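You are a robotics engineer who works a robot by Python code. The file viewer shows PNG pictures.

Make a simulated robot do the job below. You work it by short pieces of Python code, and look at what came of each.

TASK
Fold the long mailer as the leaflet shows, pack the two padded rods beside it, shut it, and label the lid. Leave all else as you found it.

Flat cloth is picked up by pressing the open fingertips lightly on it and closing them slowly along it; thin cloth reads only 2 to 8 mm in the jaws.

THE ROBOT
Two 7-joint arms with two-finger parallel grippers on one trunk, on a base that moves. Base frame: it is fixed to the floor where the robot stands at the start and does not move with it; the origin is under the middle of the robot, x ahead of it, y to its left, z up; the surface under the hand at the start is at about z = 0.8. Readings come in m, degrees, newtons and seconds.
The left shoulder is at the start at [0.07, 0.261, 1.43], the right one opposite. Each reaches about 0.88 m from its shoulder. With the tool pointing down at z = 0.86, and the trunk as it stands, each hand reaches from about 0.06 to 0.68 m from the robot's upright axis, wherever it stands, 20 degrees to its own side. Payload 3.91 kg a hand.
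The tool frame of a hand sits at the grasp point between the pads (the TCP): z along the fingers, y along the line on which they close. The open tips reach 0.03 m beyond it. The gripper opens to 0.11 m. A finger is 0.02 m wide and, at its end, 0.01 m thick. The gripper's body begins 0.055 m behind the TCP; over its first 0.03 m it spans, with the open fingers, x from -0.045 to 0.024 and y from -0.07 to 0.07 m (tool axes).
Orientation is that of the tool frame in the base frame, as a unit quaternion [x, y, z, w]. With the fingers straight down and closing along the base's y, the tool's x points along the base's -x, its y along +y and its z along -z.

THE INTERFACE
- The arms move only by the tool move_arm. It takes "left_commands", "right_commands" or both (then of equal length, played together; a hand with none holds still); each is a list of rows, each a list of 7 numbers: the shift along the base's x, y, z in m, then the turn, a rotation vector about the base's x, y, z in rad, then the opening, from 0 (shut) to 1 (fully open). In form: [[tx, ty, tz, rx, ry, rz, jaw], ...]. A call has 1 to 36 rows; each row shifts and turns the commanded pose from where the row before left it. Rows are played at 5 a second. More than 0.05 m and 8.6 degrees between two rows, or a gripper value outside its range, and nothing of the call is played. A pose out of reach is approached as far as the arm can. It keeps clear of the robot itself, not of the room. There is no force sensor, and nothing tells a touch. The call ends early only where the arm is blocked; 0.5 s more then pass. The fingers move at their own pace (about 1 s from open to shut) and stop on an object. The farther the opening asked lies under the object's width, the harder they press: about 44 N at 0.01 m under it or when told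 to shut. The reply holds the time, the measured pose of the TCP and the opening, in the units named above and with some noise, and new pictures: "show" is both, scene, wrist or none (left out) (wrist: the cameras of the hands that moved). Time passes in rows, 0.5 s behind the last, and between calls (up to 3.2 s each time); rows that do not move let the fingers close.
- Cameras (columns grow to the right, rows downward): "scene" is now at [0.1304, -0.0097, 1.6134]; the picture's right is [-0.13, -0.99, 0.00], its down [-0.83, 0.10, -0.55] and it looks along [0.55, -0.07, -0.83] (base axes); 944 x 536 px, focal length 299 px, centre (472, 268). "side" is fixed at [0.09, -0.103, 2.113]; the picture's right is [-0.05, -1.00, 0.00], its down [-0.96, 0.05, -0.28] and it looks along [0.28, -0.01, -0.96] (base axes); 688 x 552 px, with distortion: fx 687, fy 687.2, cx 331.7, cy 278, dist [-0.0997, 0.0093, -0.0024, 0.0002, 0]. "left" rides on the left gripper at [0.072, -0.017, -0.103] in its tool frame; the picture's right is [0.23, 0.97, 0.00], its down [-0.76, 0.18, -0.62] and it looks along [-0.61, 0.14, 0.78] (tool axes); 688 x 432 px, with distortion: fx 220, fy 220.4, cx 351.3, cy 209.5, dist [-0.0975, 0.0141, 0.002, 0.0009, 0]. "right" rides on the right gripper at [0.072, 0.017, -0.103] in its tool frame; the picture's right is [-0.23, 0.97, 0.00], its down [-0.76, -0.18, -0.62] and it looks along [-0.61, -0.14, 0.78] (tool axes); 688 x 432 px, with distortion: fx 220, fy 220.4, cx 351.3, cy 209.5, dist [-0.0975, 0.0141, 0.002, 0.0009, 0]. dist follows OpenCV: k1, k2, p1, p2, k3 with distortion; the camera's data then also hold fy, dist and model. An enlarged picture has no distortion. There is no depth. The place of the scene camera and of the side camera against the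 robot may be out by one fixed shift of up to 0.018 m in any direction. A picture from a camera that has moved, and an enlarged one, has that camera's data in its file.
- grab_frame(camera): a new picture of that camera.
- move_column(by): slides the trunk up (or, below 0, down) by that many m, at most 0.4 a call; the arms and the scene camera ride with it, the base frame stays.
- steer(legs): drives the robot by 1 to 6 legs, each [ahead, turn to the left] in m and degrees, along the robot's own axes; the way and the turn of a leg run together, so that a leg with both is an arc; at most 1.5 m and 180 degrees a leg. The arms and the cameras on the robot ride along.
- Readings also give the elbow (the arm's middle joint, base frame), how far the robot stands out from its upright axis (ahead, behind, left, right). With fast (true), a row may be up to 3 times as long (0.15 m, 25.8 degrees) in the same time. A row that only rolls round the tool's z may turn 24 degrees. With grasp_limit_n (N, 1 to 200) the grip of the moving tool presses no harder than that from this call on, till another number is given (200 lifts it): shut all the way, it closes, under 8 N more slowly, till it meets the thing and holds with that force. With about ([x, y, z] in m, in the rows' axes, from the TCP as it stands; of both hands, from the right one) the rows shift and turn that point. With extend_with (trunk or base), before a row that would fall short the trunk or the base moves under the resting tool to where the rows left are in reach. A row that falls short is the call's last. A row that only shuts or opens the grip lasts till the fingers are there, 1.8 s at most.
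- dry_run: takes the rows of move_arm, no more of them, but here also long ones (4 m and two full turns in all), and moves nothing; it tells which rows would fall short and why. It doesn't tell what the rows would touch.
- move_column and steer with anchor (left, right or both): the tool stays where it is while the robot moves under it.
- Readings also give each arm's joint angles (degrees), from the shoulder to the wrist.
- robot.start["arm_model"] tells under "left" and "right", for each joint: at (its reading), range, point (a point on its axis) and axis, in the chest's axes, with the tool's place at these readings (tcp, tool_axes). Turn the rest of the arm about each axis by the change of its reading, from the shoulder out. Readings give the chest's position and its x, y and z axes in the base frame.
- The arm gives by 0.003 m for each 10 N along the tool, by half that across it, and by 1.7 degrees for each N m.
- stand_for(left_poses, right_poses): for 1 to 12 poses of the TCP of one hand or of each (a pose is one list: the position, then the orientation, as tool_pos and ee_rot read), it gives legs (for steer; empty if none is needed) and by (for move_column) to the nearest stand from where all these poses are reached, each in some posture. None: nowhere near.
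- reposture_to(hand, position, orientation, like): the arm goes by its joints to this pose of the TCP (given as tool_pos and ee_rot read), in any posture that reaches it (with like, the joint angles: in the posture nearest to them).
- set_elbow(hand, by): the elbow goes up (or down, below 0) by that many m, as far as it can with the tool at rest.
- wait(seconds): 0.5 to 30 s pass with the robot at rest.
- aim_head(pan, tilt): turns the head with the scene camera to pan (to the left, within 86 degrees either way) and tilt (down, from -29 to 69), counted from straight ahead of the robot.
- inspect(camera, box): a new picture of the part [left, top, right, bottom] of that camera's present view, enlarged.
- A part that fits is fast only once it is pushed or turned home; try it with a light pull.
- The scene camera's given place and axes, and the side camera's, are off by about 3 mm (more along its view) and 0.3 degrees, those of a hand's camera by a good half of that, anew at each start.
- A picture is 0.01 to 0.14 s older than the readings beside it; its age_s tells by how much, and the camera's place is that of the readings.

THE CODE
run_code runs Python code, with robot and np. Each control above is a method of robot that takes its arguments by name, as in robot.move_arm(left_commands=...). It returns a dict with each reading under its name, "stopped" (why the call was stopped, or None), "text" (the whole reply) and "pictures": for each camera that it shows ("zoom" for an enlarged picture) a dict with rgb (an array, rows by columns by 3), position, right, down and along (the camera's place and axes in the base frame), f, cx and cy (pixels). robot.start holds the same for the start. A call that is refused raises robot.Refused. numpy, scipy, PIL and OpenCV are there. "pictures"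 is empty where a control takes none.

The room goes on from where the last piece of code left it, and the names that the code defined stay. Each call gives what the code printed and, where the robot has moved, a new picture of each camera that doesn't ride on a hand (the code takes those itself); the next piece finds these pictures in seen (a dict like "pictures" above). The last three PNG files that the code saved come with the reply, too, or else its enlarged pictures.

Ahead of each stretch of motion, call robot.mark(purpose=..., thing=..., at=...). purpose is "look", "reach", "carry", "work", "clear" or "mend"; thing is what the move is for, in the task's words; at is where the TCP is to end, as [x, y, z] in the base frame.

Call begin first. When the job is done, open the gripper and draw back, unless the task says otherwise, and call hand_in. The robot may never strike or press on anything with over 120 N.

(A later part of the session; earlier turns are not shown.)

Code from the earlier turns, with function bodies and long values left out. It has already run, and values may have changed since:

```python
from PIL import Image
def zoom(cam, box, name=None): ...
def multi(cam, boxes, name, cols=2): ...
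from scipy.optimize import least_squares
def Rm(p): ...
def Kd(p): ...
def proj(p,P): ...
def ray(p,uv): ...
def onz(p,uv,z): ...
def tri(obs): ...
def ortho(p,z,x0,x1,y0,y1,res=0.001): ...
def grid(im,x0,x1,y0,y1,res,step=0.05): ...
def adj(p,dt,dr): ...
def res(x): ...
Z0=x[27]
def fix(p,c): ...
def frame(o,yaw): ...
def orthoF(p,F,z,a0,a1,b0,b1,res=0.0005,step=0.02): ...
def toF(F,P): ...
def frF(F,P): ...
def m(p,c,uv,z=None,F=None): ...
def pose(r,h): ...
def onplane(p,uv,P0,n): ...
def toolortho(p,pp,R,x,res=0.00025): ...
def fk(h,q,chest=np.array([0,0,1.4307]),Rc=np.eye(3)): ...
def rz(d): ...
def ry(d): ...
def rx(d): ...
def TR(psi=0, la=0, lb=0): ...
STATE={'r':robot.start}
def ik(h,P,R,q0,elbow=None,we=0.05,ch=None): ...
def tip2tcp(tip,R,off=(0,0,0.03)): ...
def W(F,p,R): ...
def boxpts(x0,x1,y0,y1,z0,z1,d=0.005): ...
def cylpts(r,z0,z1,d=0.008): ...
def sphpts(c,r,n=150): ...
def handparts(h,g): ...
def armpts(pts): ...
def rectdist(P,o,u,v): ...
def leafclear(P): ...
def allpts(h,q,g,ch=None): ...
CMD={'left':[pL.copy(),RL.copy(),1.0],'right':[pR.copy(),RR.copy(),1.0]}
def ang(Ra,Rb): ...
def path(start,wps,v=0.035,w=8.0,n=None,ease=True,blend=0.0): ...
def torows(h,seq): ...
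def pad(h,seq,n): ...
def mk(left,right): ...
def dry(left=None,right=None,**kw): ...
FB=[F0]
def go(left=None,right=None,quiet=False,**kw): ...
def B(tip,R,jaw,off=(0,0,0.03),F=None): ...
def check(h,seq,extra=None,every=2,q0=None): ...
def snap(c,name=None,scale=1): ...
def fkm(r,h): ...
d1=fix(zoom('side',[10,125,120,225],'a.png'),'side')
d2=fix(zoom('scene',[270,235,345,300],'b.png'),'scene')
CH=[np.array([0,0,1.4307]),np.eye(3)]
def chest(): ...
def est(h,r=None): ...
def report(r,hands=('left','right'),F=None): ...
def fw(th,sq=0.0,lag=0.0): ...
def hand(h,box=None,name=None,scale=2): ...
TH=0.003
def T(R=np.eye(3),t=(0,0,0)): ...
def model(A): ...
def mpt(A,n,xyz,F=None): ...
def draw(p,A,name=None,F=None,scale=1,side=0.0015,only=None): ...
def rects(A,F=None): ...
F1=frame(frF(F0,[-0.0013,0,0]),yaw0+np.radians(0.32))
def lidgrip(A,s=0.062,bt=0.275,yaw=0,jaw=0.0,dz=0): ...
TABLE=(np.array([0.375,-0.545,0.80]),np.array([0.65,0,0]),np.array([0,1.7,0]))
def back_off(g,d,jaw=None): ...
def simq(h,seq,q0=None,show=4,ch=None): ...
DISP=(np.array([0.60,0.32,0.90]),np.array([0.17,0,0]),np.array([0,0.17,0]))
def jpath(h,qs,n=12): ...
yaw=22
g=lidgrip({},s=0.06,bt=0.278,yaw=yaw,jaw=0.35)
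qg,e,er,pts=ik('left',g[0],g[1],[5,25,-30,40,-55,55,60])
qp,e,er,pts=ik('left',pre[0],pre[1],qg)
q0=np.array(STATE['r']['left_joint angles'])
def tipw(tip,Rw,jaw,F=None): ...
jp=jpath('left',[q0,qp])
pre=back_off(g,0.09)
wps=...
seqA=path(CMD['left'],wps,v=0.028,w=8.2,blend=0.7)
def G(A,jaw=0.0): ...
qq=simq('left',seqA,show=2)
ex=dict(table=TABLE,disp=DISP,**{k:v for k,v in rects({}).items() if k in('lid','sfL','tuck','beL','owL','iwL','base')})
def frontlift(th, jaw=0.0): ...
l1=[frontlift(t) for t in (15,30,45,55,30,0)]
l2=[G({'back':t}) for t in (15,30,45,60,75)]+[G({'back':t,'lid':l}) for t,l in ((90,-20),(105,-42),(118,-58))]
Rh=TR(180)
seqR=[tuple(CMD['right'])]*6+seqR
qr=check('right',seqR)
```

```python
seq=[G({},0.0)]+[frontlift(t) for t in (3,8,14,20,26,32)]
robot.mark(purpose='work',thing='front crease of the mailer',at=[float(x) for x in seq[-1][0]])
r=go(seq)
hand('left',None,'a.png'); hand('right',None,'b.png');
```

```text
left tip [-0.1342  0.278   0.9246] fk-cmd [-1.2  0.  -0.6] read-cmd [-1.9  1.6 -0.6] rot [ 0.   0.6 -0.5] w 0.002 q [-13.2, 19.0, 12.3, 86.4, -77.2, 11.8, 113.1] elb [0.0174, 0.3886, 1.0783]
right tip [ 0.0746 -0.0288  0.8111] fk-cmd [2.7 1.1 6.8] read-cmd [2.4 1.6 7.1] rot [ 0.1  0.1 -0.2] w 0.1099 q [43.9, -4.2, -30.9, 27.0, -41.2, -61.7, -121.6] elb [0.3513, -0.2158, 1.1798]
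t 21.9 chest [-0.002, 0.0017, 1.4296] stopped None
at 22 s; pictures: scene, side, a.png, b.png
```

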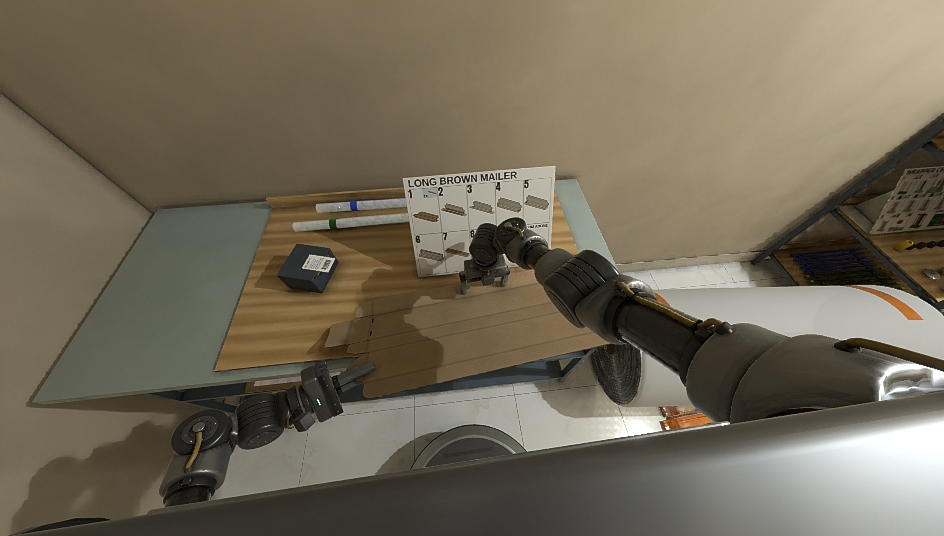

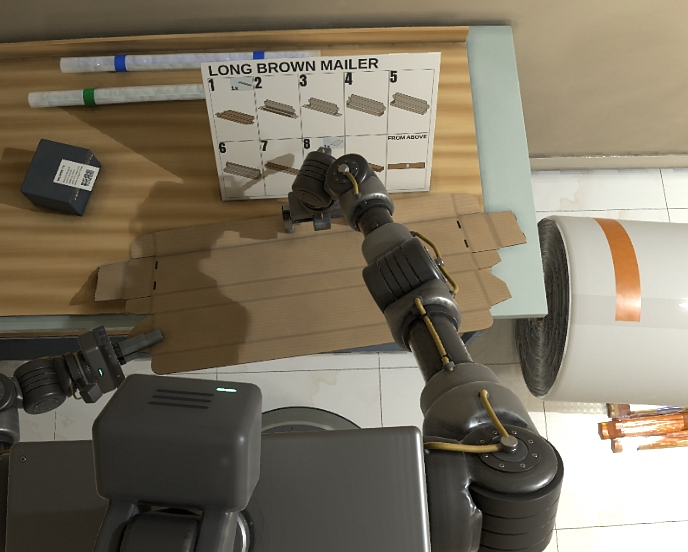

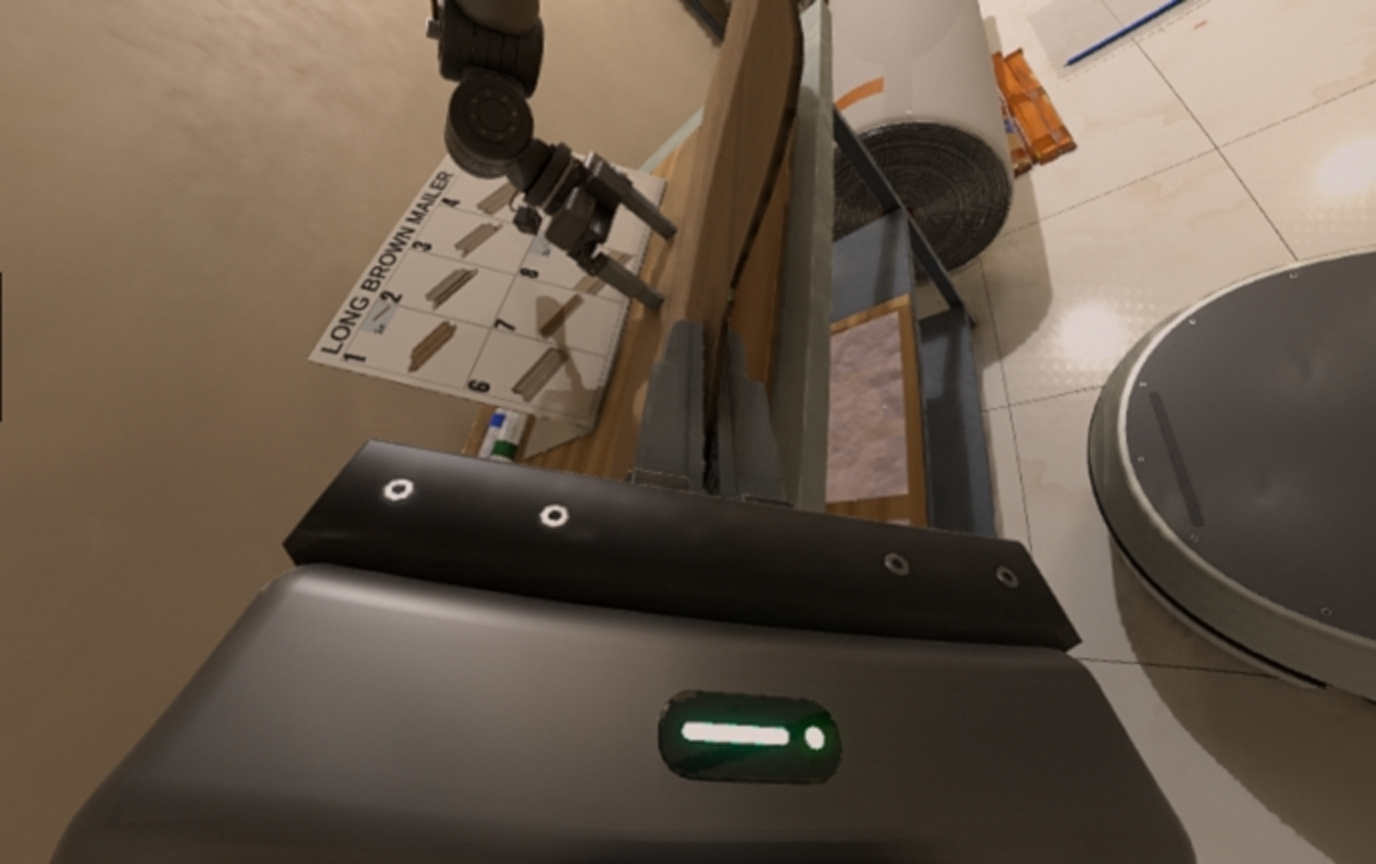

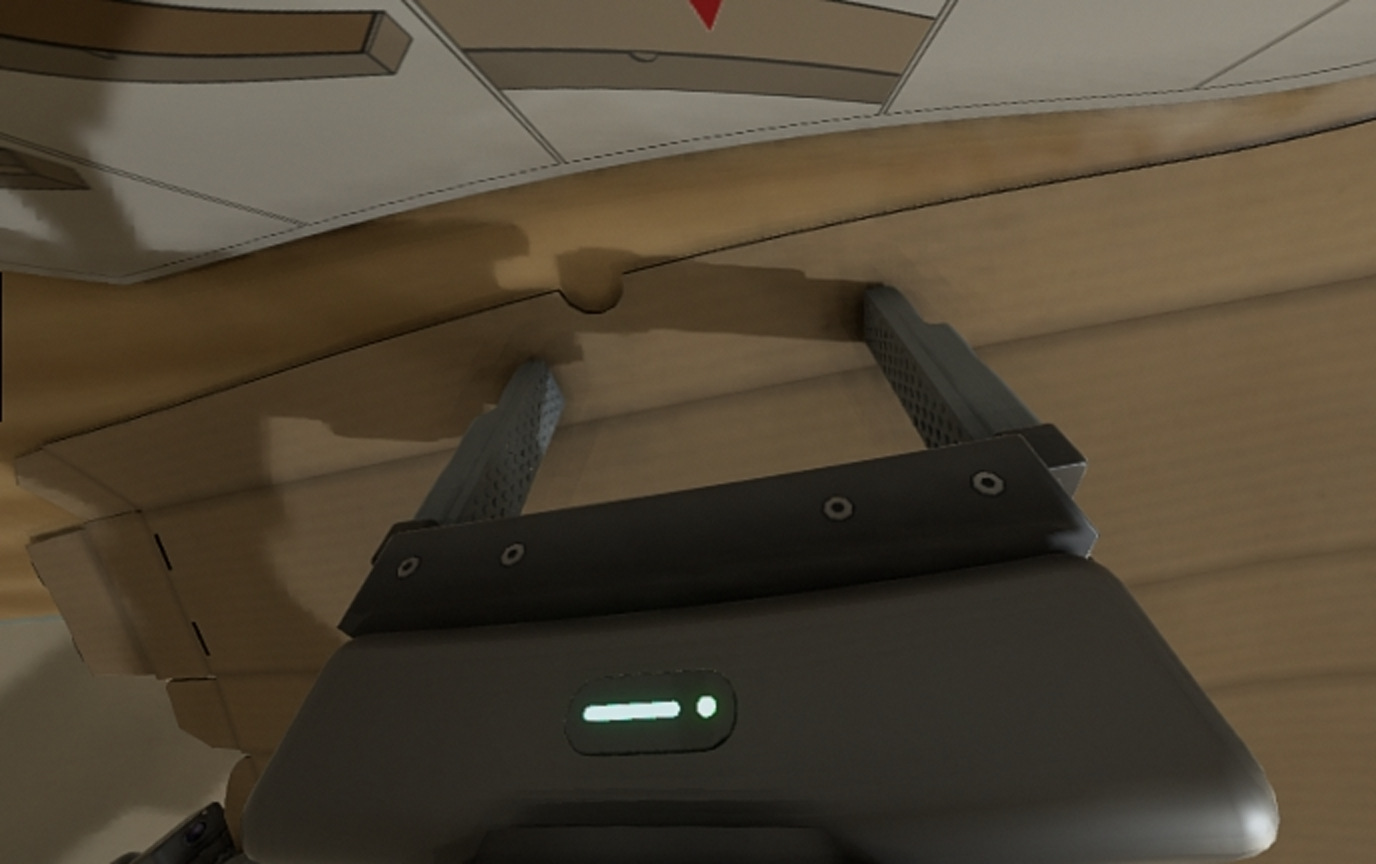

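```python
ths=[38,45,51,56,58,58,58,55,49,41,33,25,17,10,4,1,0,0,0]
seqL=[frontlift(t) for t in ths]
RH=lambda a,b,z:B([a,b,Z0+z],Rh,1)
seqR=[tuple(CMD['right'])]*5+[RH(.073,-.03,.008),RH(.073,-.03,.025),RH(.072,-.03,.04),RH(.068,-.028,.05),RH(.06,-.025,.056),RH(.05,-.02,.058),RH(.037,-.012,.056),RH(.022,-.004,.05),RH(.008,.003,.04),RH(-.002,.008,.028),RH(-.006,.01,.016),RH(-.006,.01,.006),RH(-.006,.01,-.002),RH(-.006,.01,-.005)]
q=np.array(STATE['r']['right_joint angles'])
for th,(P,R,j) in zip(ths,seqR):
    q,e,er,pts=ik('right',P,R,q); A,_,_,_=allpts('right',q,0.11)
    c=frF(FB[0],[0.053,0,Z0]); Q=FB[0][1]@ry(th)@FB[0][1].T
    print(th,[(k,float(round(rectdist(A,c+Q@(v[0]-c),Q@v[1],Q@v[2]).min(),3))) for k,v in rects({'front':40}).items() if k in('front','base','lid','tuck')],round(leafclear(A),3))
dry(seqL,seqR)
```

```text
38 [('base', 0.01), ('front', 0.001), ('lid', 0.1), ('tuck', 0.11)] 0.029
45 [('base', 0.01), ('front', 0.0), ('lid', 0.088), ('tuck', 0.079)] 0.029
51 [('base', 0.01), ('front', 0.0), ('lid', 0.07), ('tuck', 0.054)] 0.029
56 [('base', 0.01), ('front', 0.0), ('lid', 0.05), ('tuck', 0.028)] 0.029
58 [('base', 0.01), ('front', 0.0), ('lid', 0.042), ('tuck', 0.018)] 0.029
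58 [('base', 0.014), ('front', 0.012), ('lid', 0.046), ('tuck', 0.021)] 0.035
58 [('base', 0.023), ('front', 0.028), ('lid', 0.051), ('tuck', 0.023)] 0.044
55 [('base', 0.032), ('front', 0.042), ('lid', 0.066), ('tuck', 0.037)] 0.052
49 [('base', 0.038), ('front', 0.051), ('lid', 0.077), ('tuck', 0.052)] 0.061
41 [('base', 0.042), ('front', 0.057), ('lid', 0.091), ('tuck', 0.073)] 0.071
33 [('base', 0.043), ('front', 0.058), ('lid', 0.104), ('tuck', 0.102)] 0.081
25 [('base', 0.041), ('front', 0.057), ('lid', 0.113), ('tuck', 0.132)] 0.092
17 [('base', 0.037), ('front', 0.055), ('lid', 0.112), ('tuck', 0.162)] 0.102
10 [('base', 0.031), ('front', 0.054), ('lid', 0.103), ('tuck', 0.187)] 0.11
4 [('base', 0.025), ('front', 0.054), ('lid', 0.096), ('tuck', 0.188)] 0.113
1 [('base', 0.016), ('front', 0.052), ('lid', 0.091), ('tuck', 0.186)] 0.11
0 [('base', 0.008), ('front', 0.05), ('lid', 0.09), ('tuck', 0.183)] 0.105
0 [('base', 0.0), ('front', 0.049), ('lid', 0.09), ('tuck', 0.179)] 0.101
0 [('base', 0.001), ('front', 0.049), ('lid', 0.09), ('tuck', 0.178)] 0.1
left n 19 max step 0.0321 8.0
right n 19 max step 0.0186 0.0
every row is in reach
at 22 s; pictures: scene, side
```

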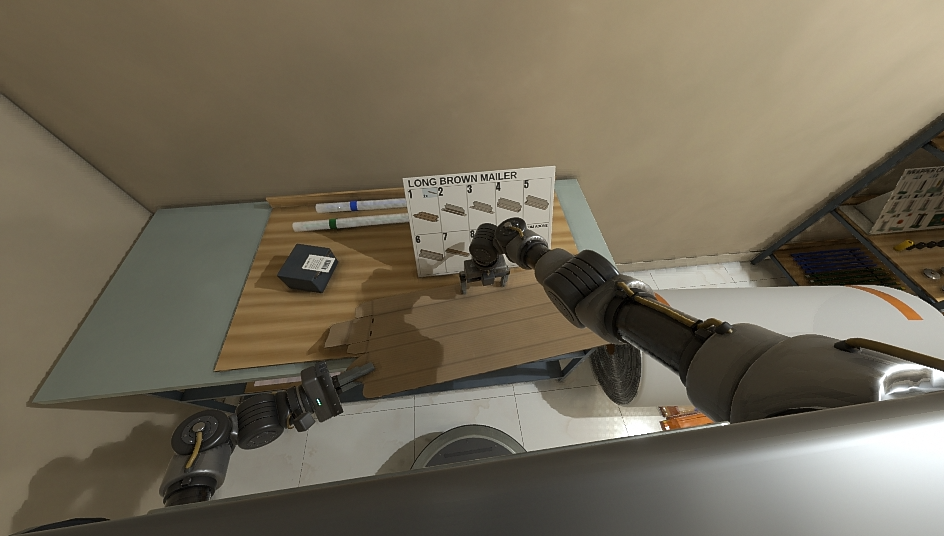

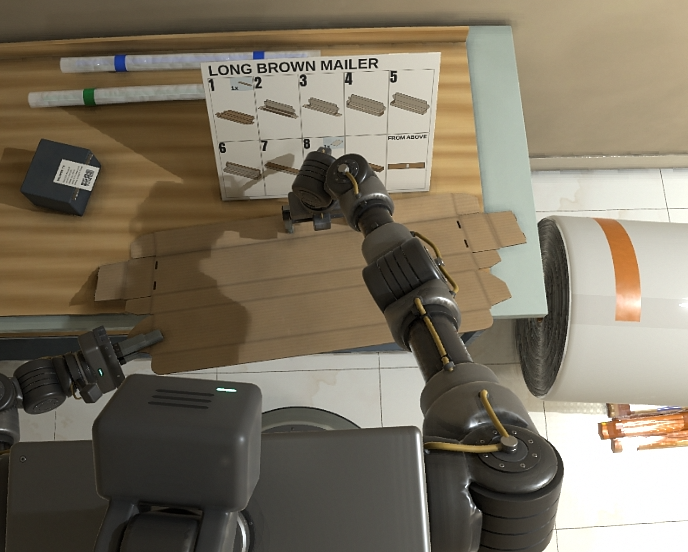

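```python
ths=[38,45,51,56,58,58,54,48,44,40,34,27,20,13,7,2,0,0,0,0]
seqL=[frontlift(t) for t in ths]
seqR=[tuple(CMD['right'])]*7+[RH(.072,-.03,-.002),RH(.072,-.03,.012),RH(.07,-.03,.028),RH(.064,-.027,.04),RH(.052,-.02,.048),RH(.037,-.012,.05),RH(.022,-.004,.046),RH(.008,.003,.038),RH(-.002,.008,.027),RH(-.006,.01,.016),RH(-.006,.01,.006),RH(-.006,.01,-.002),RH(-.006,.01,-.005)]
robot.mark(purpose='work',thing='front crease of the mailer',at=[float(x) for x in seqL[-1][0]])
r=go(seqL,seqR)
Lp=hand('left',None,'a.png'); Rp=hand('right',None,'b.png'); s2=fix(zoom('side',[90,205,200,345],'c.png'),'side')
```

```text
left tip [-0.1647  0.2784  0.8101] fk-cmd [1.2 0.4 0.8] read-cmd [-0.2  2.4  0. ] rot [-0.1 -0.2  0.2] w 0.002 q [3.3, 26.1, -41.6, 40.0, -46.5, 65.7, 68.7] elb [0.1145, 0.4102, 1.0848]
right tip [-0.005   0.0121  0.8113] fk-cmd [0.9 2.1 5.5] read-cmd [-0.4  3.   5.8] rot [ 0.  -0.1 -0.2] w 0.1098 q [29.9, -1.9, -30.6, 54.1, -56.6, -74.1, -101.5] elb [0.28, -0.2327, 1.1163]
t 26.2 chest [-0.0028, 0.0004, 1.4311] stopped None
at 26 s; pictures: scene, side, a.png, b.png, c.png
```

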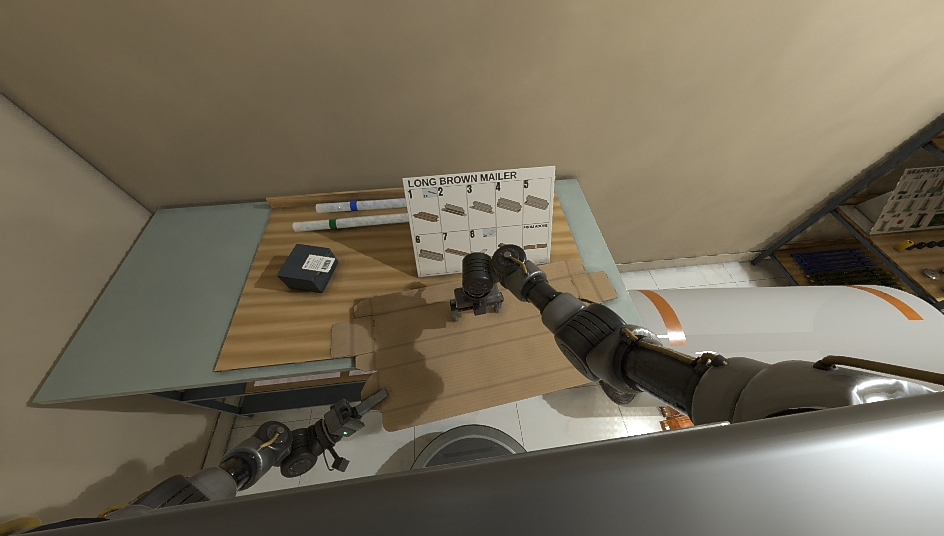

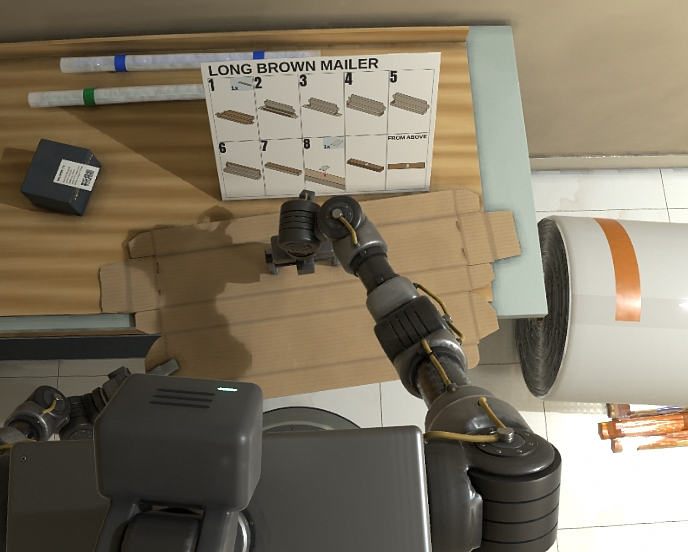

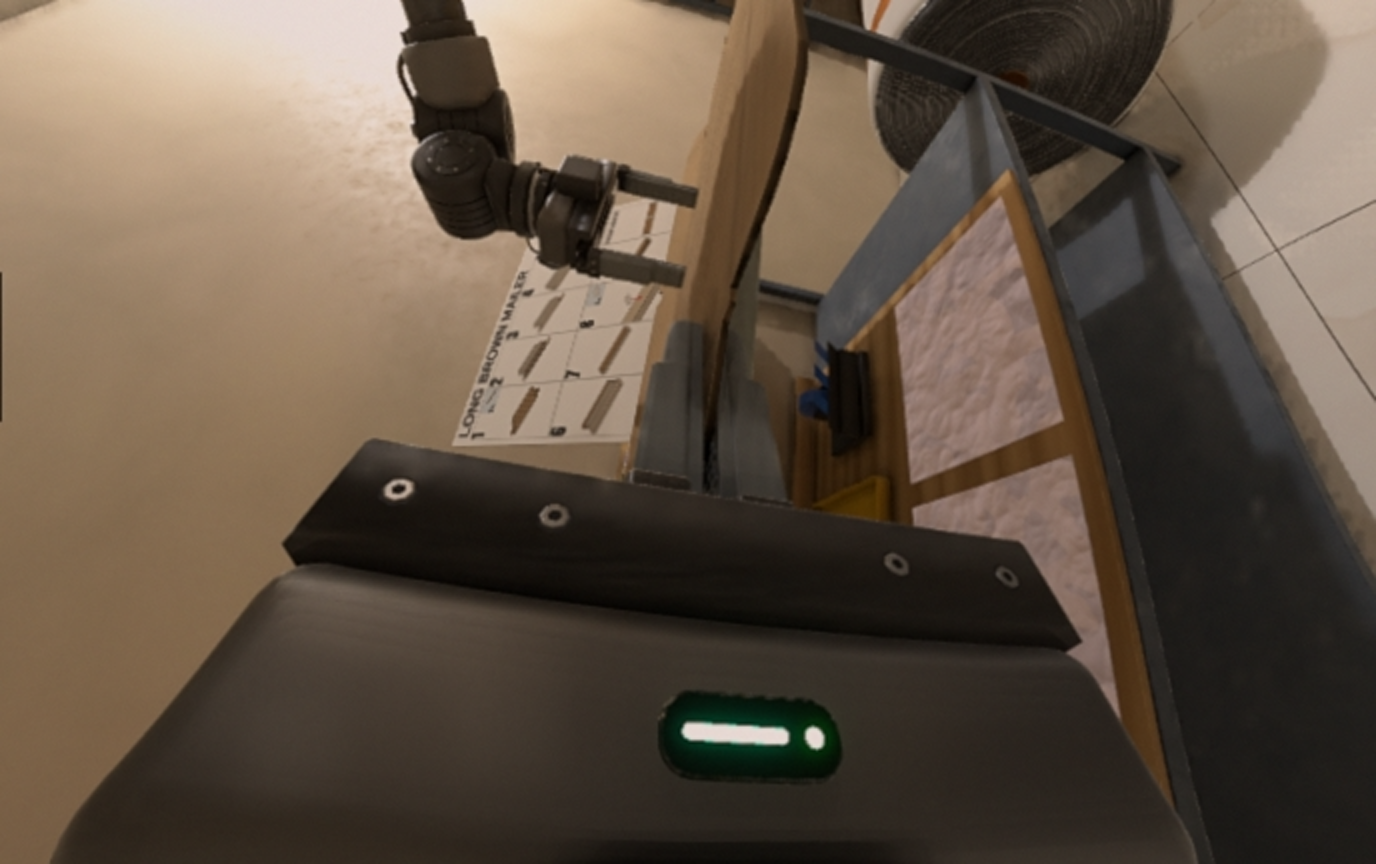

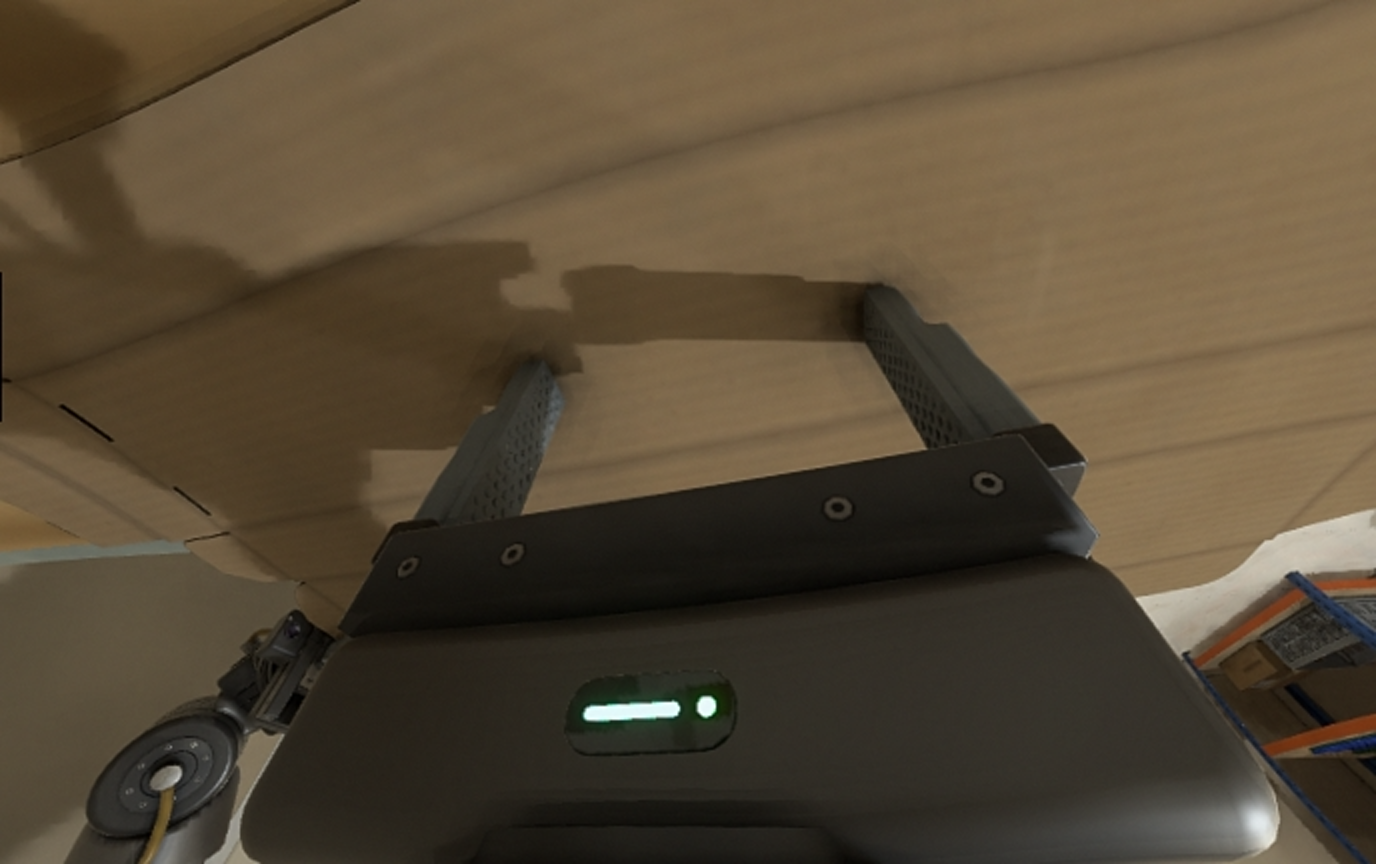

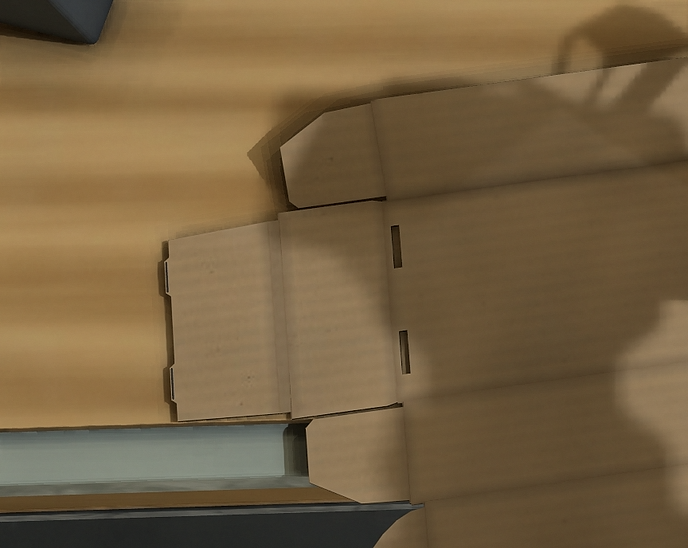

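```python
ANG={}
def fit(obs,keys,pose=True,A0=None,setit=True,prior=0.01):
    A0=dict(ANG if A0 is None else A0); F=FB[0]; y0=np.arctan2(F[1][1,0],F[1][0,0])
    def un(x):
        A=dict(A0); A.update({k:x[3+i] for i,k in enumerate(keys)})
        return A,(frame(frF(F,[x[0],x[1],0]),y0+x[2]) if pose else F)
    def f(x):
        A,Fx=un(x); r=[x[0]/prior*0.001,x[1]/prior*0.001,x[2]*0.3/prior*0.001]
        for p,uv,n,xyz in obs:
            X=mpt(A,n,xyz,Fx); o,v=ray(p,uv); r+=list(np.cross(X-o,v))
        return np.array(r)*1000
    s=least_squares(f,np.r_[0,0,0,[A0.get(k,0.) for k in keys]],x_scale=np.r_[.001,.001,.003,np.ones(len(keys))])
    A,Fx=un(s.x); e=np.linalg.norm(s.fun[3:].reshape(-1,3),axis=1)
    print('shift mm',(s.x[:2]*1000).round(1),'yaw',np.degrees(s.x[2]).round(2),{k:round(float(A[k]),1) for k in keys},'res mm',e.round(1))
    if setit: ANG.update(A); FB[0]=Fx
    return A,Fx
IN=0.0015
def SLOT(end,i): return ('base',([.0393,.0168,-.0168,-.0393][i],0.3018*(1 if end=='L' else -1),IN))
s3=fix(zoom('side',[440,180,540,300],'a.png'),'side'); c3=fix(zoom('scene',[325,285,405,365],'b.png'),'scene')
```

```text
at 26 s; pictures: a.png, b.png
```

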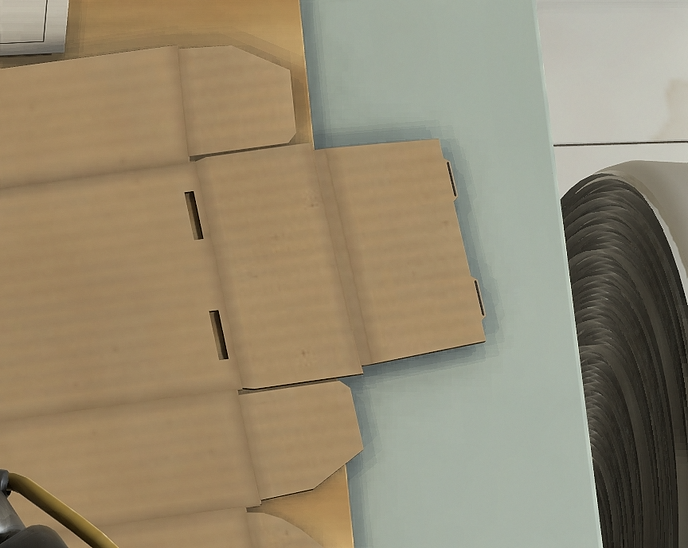

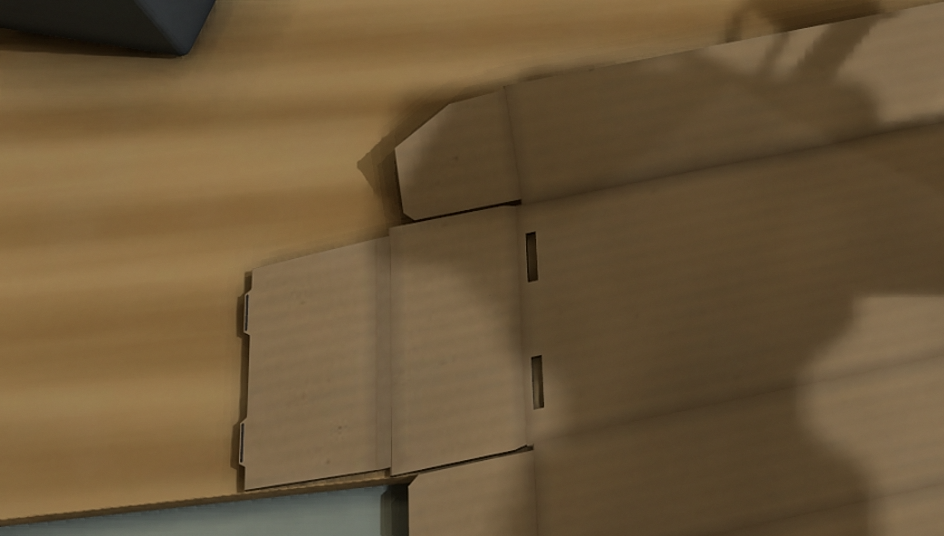

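```python
o=[(s2,(395.5,225.5),*SLOT('L',0)),(s2,(398,267.5),*SLOT('L',1)),(s2,(403.5,331),*SLOT('L',2)),(s2,(406.5,374),*SLOT('L',3)),
   (s3,(189,191.5),*SLOT('R',0)),(s3,(199,239),*SLOT('R',1)),(s3,(213.5,311),*SLOT('R',2)),(s3,(223.5,359),*SLOT('R',3)),
   (c3,(531,232.5),*SLOT('L',0)),(c3,(539,408),*SLOT('L',3)),
   (s2,(371,100),'front',(.0525,.305,IN)),(s3,(177,46),'front',(.0525,-.305,IN)),(c3,(503,86),'front',(.0525,.305,IN)),
   (s2,(324,112),'feL',(.0495,.025,IN)),(c3,(450,103),'feL',(.0495,.025,IN)),(s3,(233,45),'feR',(.0495,-.025,IN))]
fit(o,['front'],A0={'front':30});
draw(hand('right'),ANG,'a.png',scale=2);
```

```text
shift mm [2.5 0.6] yaw 0.14 {'front': 21.5} res mm [0.2 0.2 0.4 0.5 0.2 0.1 0.3 0.2 0.3 0.4 0.2 0.1 1.2 0.7 1.  0.1]
at 26 s; pictures: a.png
```

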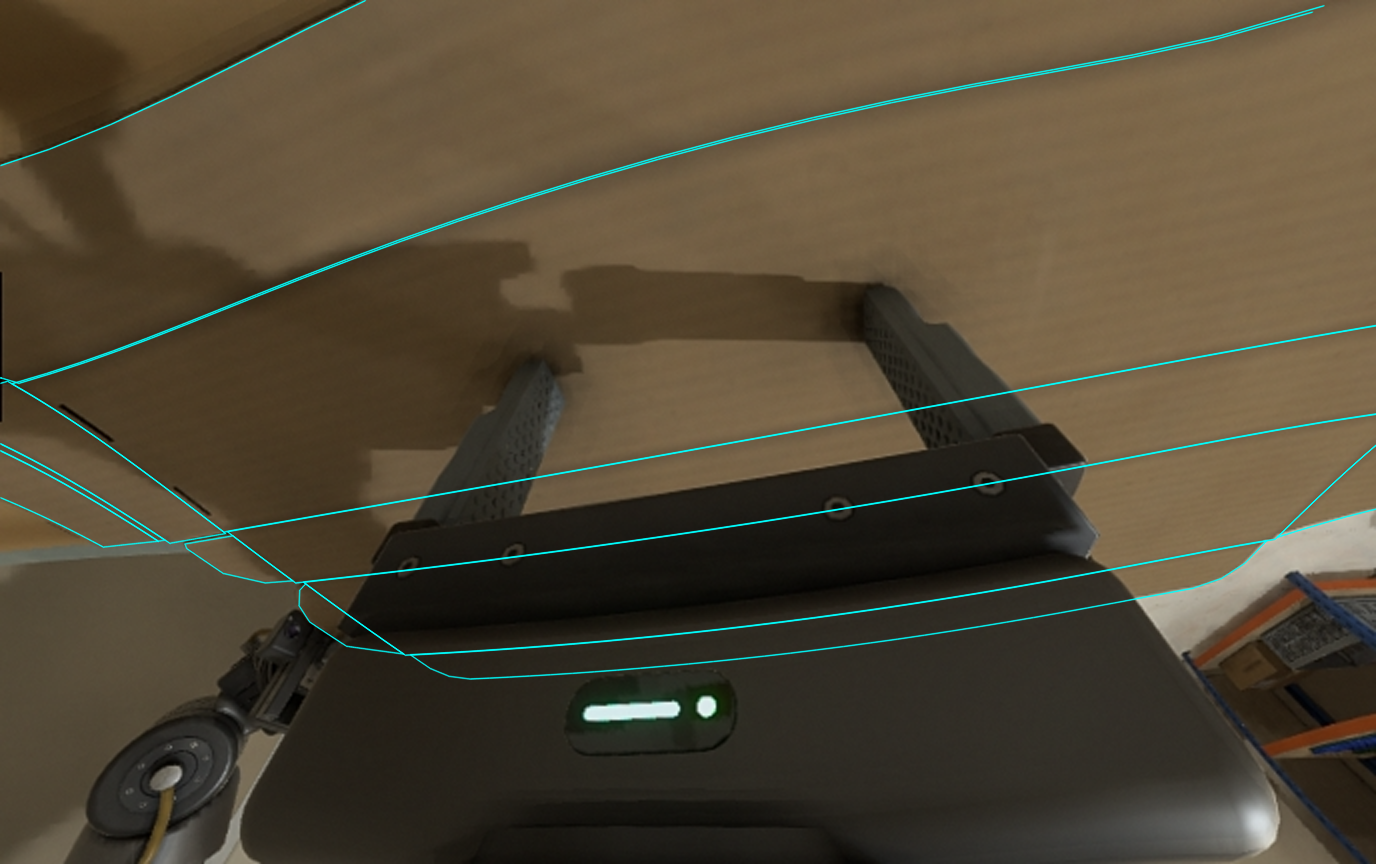

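```python
def panelW(A,n):
    F=FB[0]; return T(F[1],F[0])@model(A)[n][0]
def attach(h,A,n,measured=False):
    P,R=est(h) if measured else CMD[h][:2]
    return np.linalg.inv(panelW(A,n))@T(R,P)
def follow(Tg,A,n,jaw=0.0):
    M=panelW(A,n)@Tg; return (M[:3,3].copy(),M[:3,:3].copy(),jaw)
Tg=attach('left',ANG,'lid'); Tg[:3,3]=0.5*(Tg[:3,3]+attach('left',ANG,'lid',True)[:3,3]); Tg[2,3]=0; print(Tg)
def BL(b,l): return follow(Tg,dict(ANG,back=b,lid=l),'lid')
sq=[(3,0),(9,0),(17,0),(25,0),(33,0),(41,0),(49,0),(57,0),(65,0),(72,0),(79,-2),(86,-9),(92,-18)]
seqL=[BL(*x) for x in sq]; seqR=[B([-.006,.01,Z0-0.008],TR(180),1)]
A_,_,_,_=allpts('right',STATE['r']['right_joint angles'],0.11)
for b,l in sq[-5:]+[(100,-30),(110,-45),(118,-58),(125,-70),(130,-80)]:
    print(b,l,[(k,float(round(rectdist(A_,*v).min(),3))) for k,v in rects(dict(ANG,back=b,lid=l)).items() if k in('back','lid','tuck','sfR')])
dry(seqL,seqR)
robot.mark(purpose='work',thing='back wall of the mailer',at=[float(x) for x in seqL[-1][0]])
r=go(seqL,seqR)
Lp=hand('left',None,'a.png'); Rp=hand('right'); draw(Rp,dict(ANG,back=92,lid=-18),'b.png',scale=2);
```

```text
[[-0.9281 -0.      0.3723 -0.0724]
 [-0.3723  0.     -0.9281  0.3058]
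 [ 0.     -1.     -0.      0.    ]
 [ 0.      0.      0.      1.    ]]
65 0 [('back', 0.035), ('lid', 0.037), ('tuck', 0.044), ('sfR', 0.194)]
72 0 [('back', 0.035), ('lid', 0.027), ('tuck', 0.029), ('sfR', 0.194)]
79 -2 [('back', 0.035), ('lid', 0.018), ('tuck', 0.019), ('sfR', 0.194)]
86 -9 [('back', 0.034), ('lid', 0.011), ('tuck', 0.016), ('sfR', 0.194)]
92 -18 [('back', 0.033), ('lid', 0.008), ('tuck', 0.018), ('sfR', 0.195)]
100 -30 [('back', 0.026), ('lid', 0.003), ('tuck', 0.023), ('sfR', 0.196)]
110 -45 [('back', 0.017), ('lid', 0.0), ('tuck', 0.025), ('sfR', 0.199)]
118 -58 [('back', 0.01), ('lid', 0.001), ('tuck', 0.027), ('sfR', 0.203)]
125 -70 [('back', 0.005), ('lid', 0.0), ('tuck', 0.029), ('sfR', 0.208)]
130 -80 [('back', 0.002), ('lid', 0.002), ('tuck', 0.032), ('sfR', 0.212)]
left n 13 max step 0.0175 8.0
right n 13 max step 0.0039 0.1
every row is in reach
left tip [-0.0701  0.2803  0.9216] fk-cmd [-1.6  2.3  0.7] read-cmd [-3.7  2.7  1.2] rot [ 0.1  1.4 -0.5] w 0.002 q [6.2, 32.3, -12.0, 78.0, -72.7, 13.6, 163.7] elb [0.1325, 0.4538, 1.1106]
right tip [-0.0013  0.0114  0.8113] fk-cmd [4.6 1.4 8.6] read-cmd [3.2 2.8 8.3] rot [-0.  -0.2 -0.9] w 0.1098 q [30.9, -2.1, -31.1, 52.5, -55.4, -73.3, -102.0] elb [0.2839, -0.2308, 1.1196]
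t 29.1 chest [-0.0032, 0.0004, 1.4299] stopped None
at 29 s; pictures: scene, side, a.png, b.png
```

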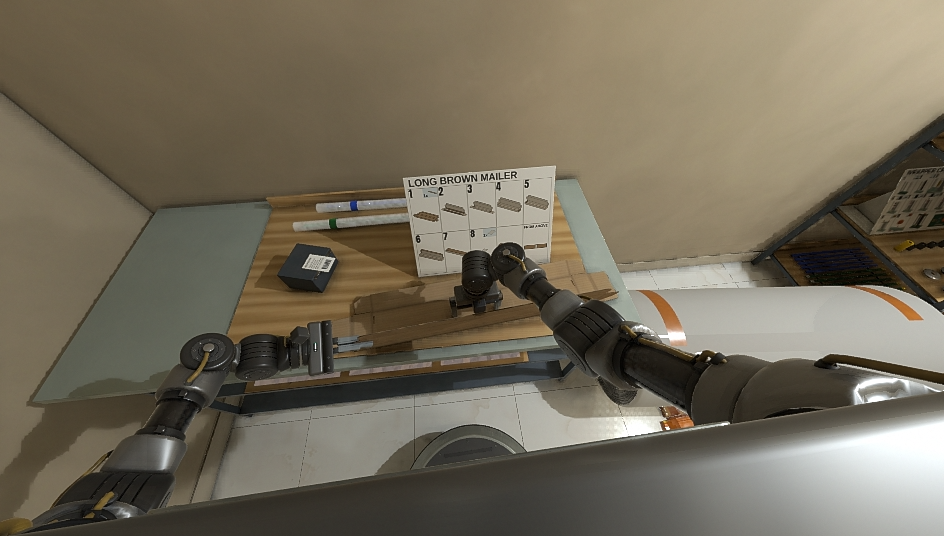

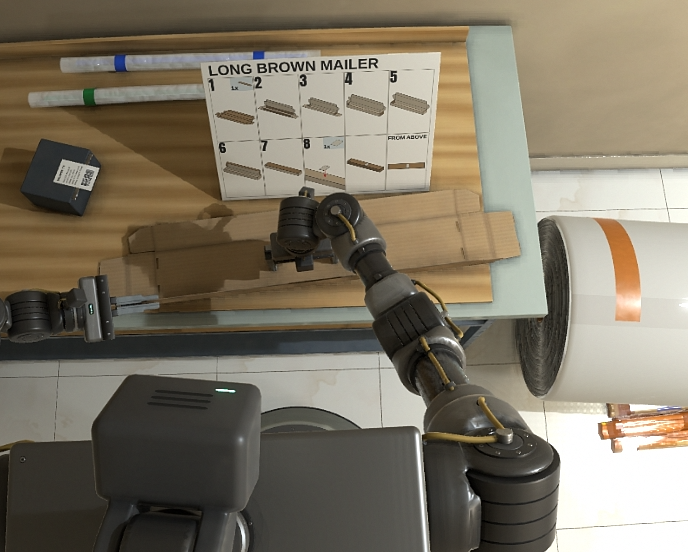

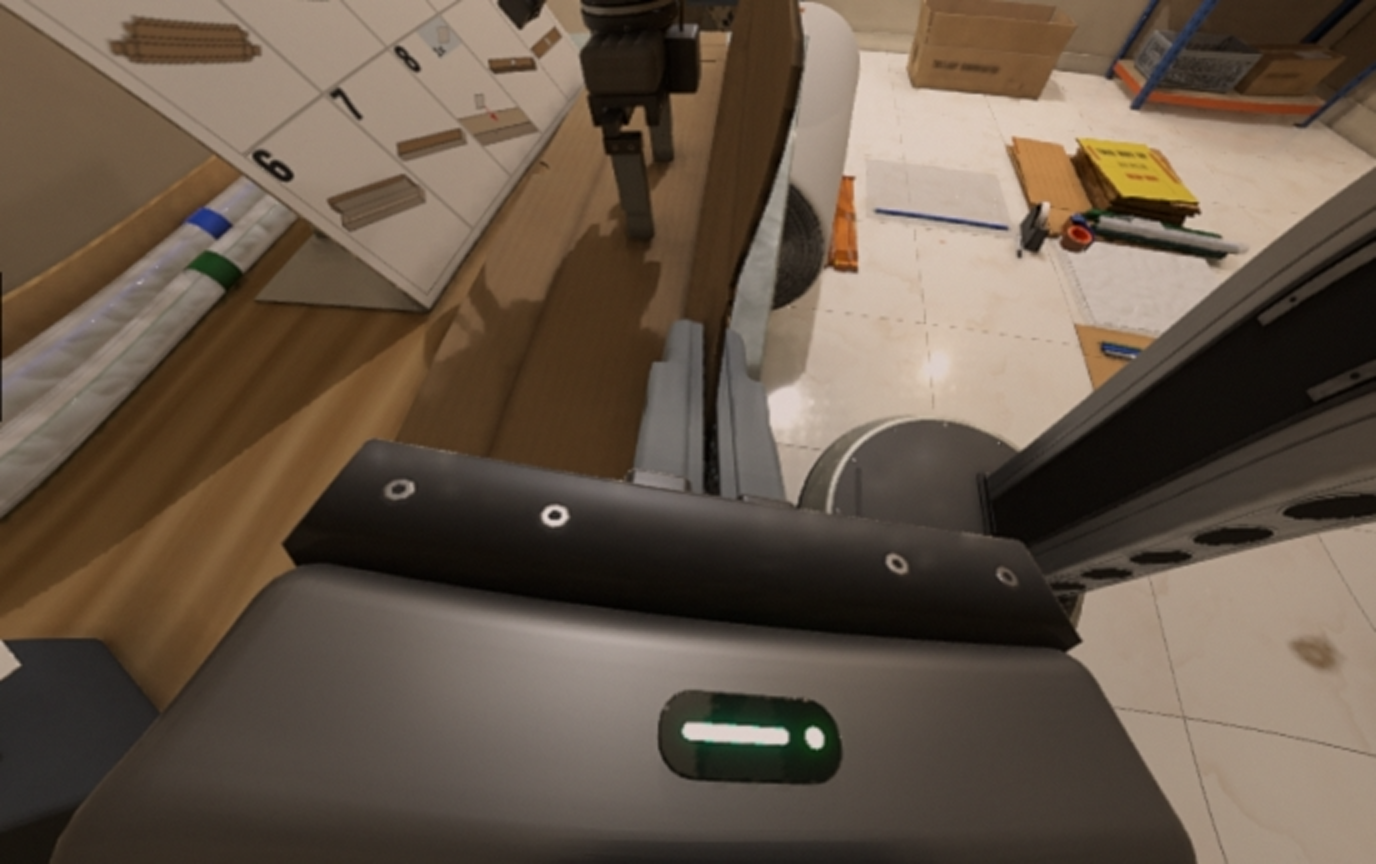

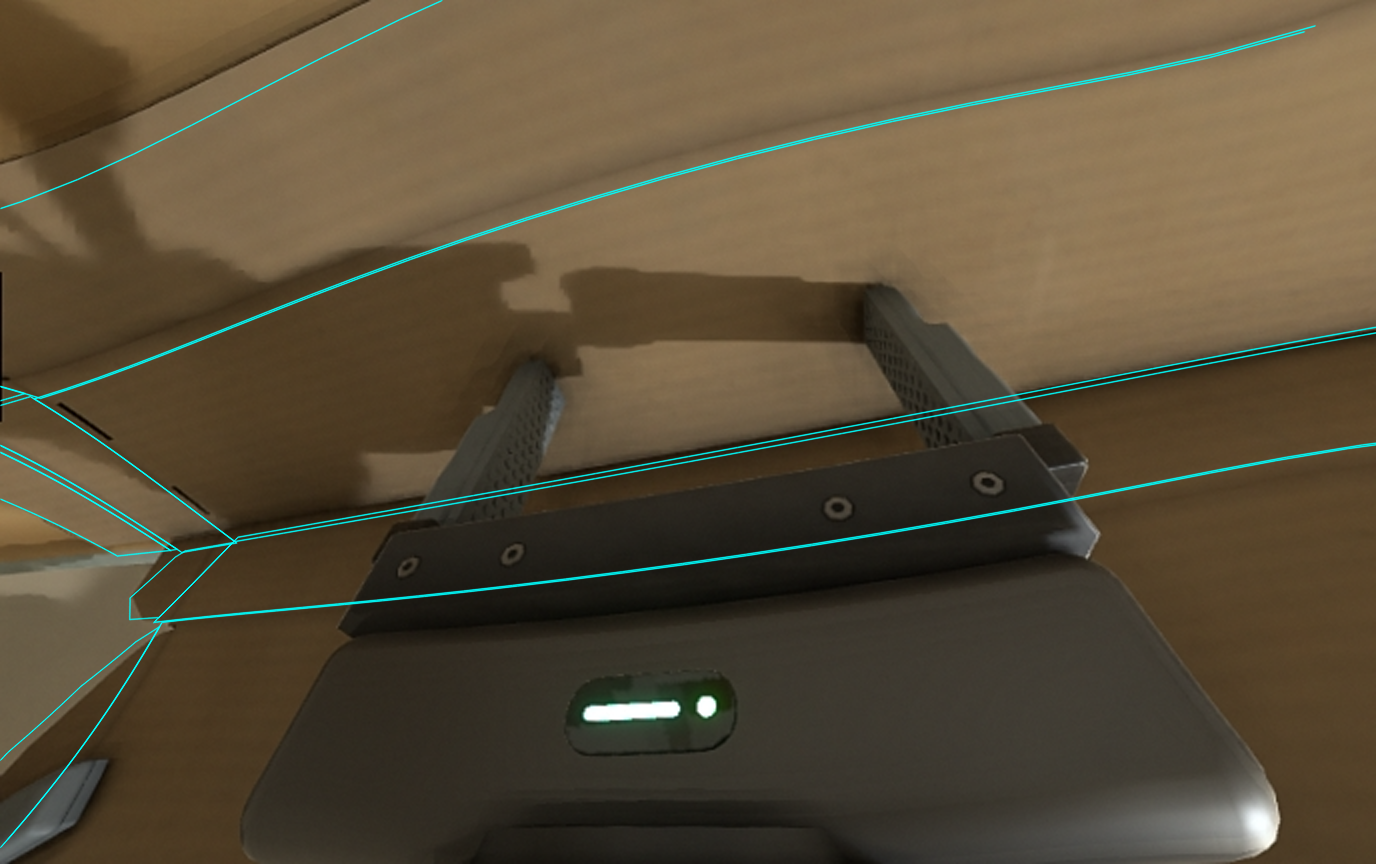

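```python
A=dict(ANG,back=86,lid=-10)
s2=fix(zoom('side',[90,215,200,335]),'side'); s3=fix(zoom('side',[440,180,540,300]),'side'); 
Image.fromarray(s2['rgb']).save('a.png'); Image.fromarray(s3['rgb']).save('b.png')
rz1=hand('right',[0,170,150,350],'c.png')
```

```text
at 29 s; pictures: a.png, b.png, c.png
```

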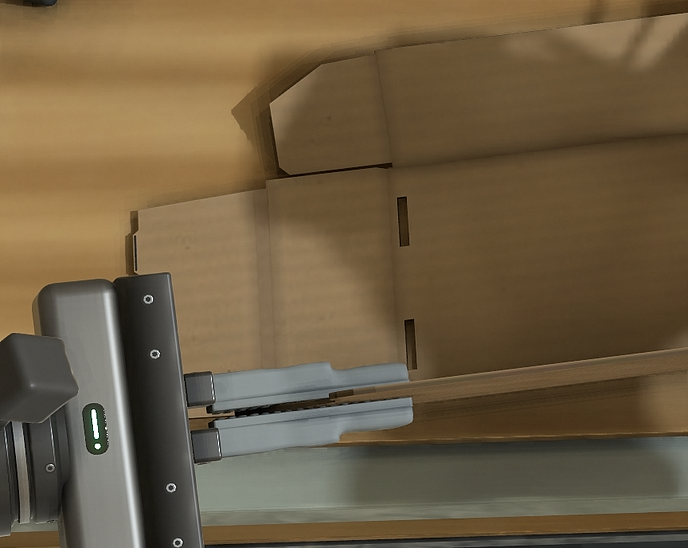

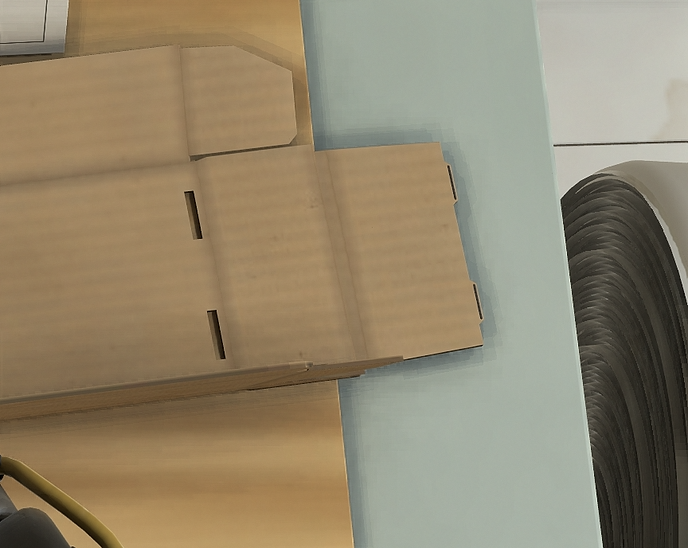

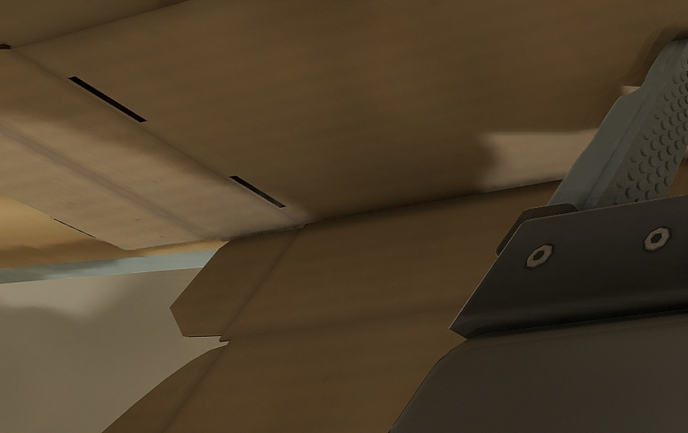

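```python
o=[(s2,(402,197),*SLOT('L',0)),(s2,(405,246),*SLOT('L',1)),(s2,(409.5,319.5),*SLOT('L',2)),(s2,(412.5,369),*SLOT('L',3)),
   (s3,(189,191.5),*SLOT('R',0)),(s3,(198,239),*SLOT('R',1)),(s3,(211.5,310),*SLOT('R',2)),(s3,(221,359),*SLOT('R',3)),
   (s2,(374,52),'front',(.0525,.305,IN)),(s3,(178,45),'front',(.0525,-.305,IN)),(s2,(322,65),'feL',(.0495,.025,IN)),(s3,(235,45),'feR',(.0495,-.025,IN)),
   (rz1,(72,78),*SLOT('L',0)),(rz1,(144,121),*SLOT('L',1)),(rz1,(233,177),*SLOT('L',2)),(rz1,(283,206),*SLOT('L',3)),
   (rz1,(171,308),'beL',(-.035,.049,IN)),(rz1,(183,335),'beL',(-.0495,.025,IN)),(rz1,(226,241),'beL',(-.008,.049,IN)),(rz1,(222,338),'back',(-.053,.305,IN)),
   (s3,(404,357),'sfR',(-.084,-.043,0))]
Fkeep=FB[0]
A,Fx=fit(o,['front','back','lid'],A0=dict(ANG,back=86,lid=-10),setit=False)
draw(hand('right'),A,'a.png',F=Fx,scale=2); draw(hand('left'),A,'b.png',F=Fx,scale=2);
```

```text
shift mm [4.7 0.3] yaw -0.83 {'front': 20.7, 'back': 74.1, 'lid': 2.9} res mm [0.5 0.3 0.3 0.5 0.4 0.4 0.5 0.4 1.2 0.4 0.6 0.1 0.9 0.8 0.9 0.9 0.6 1.2 5.1 1.3 0.2]
at 29 s; pictures: a.png, b.png
```

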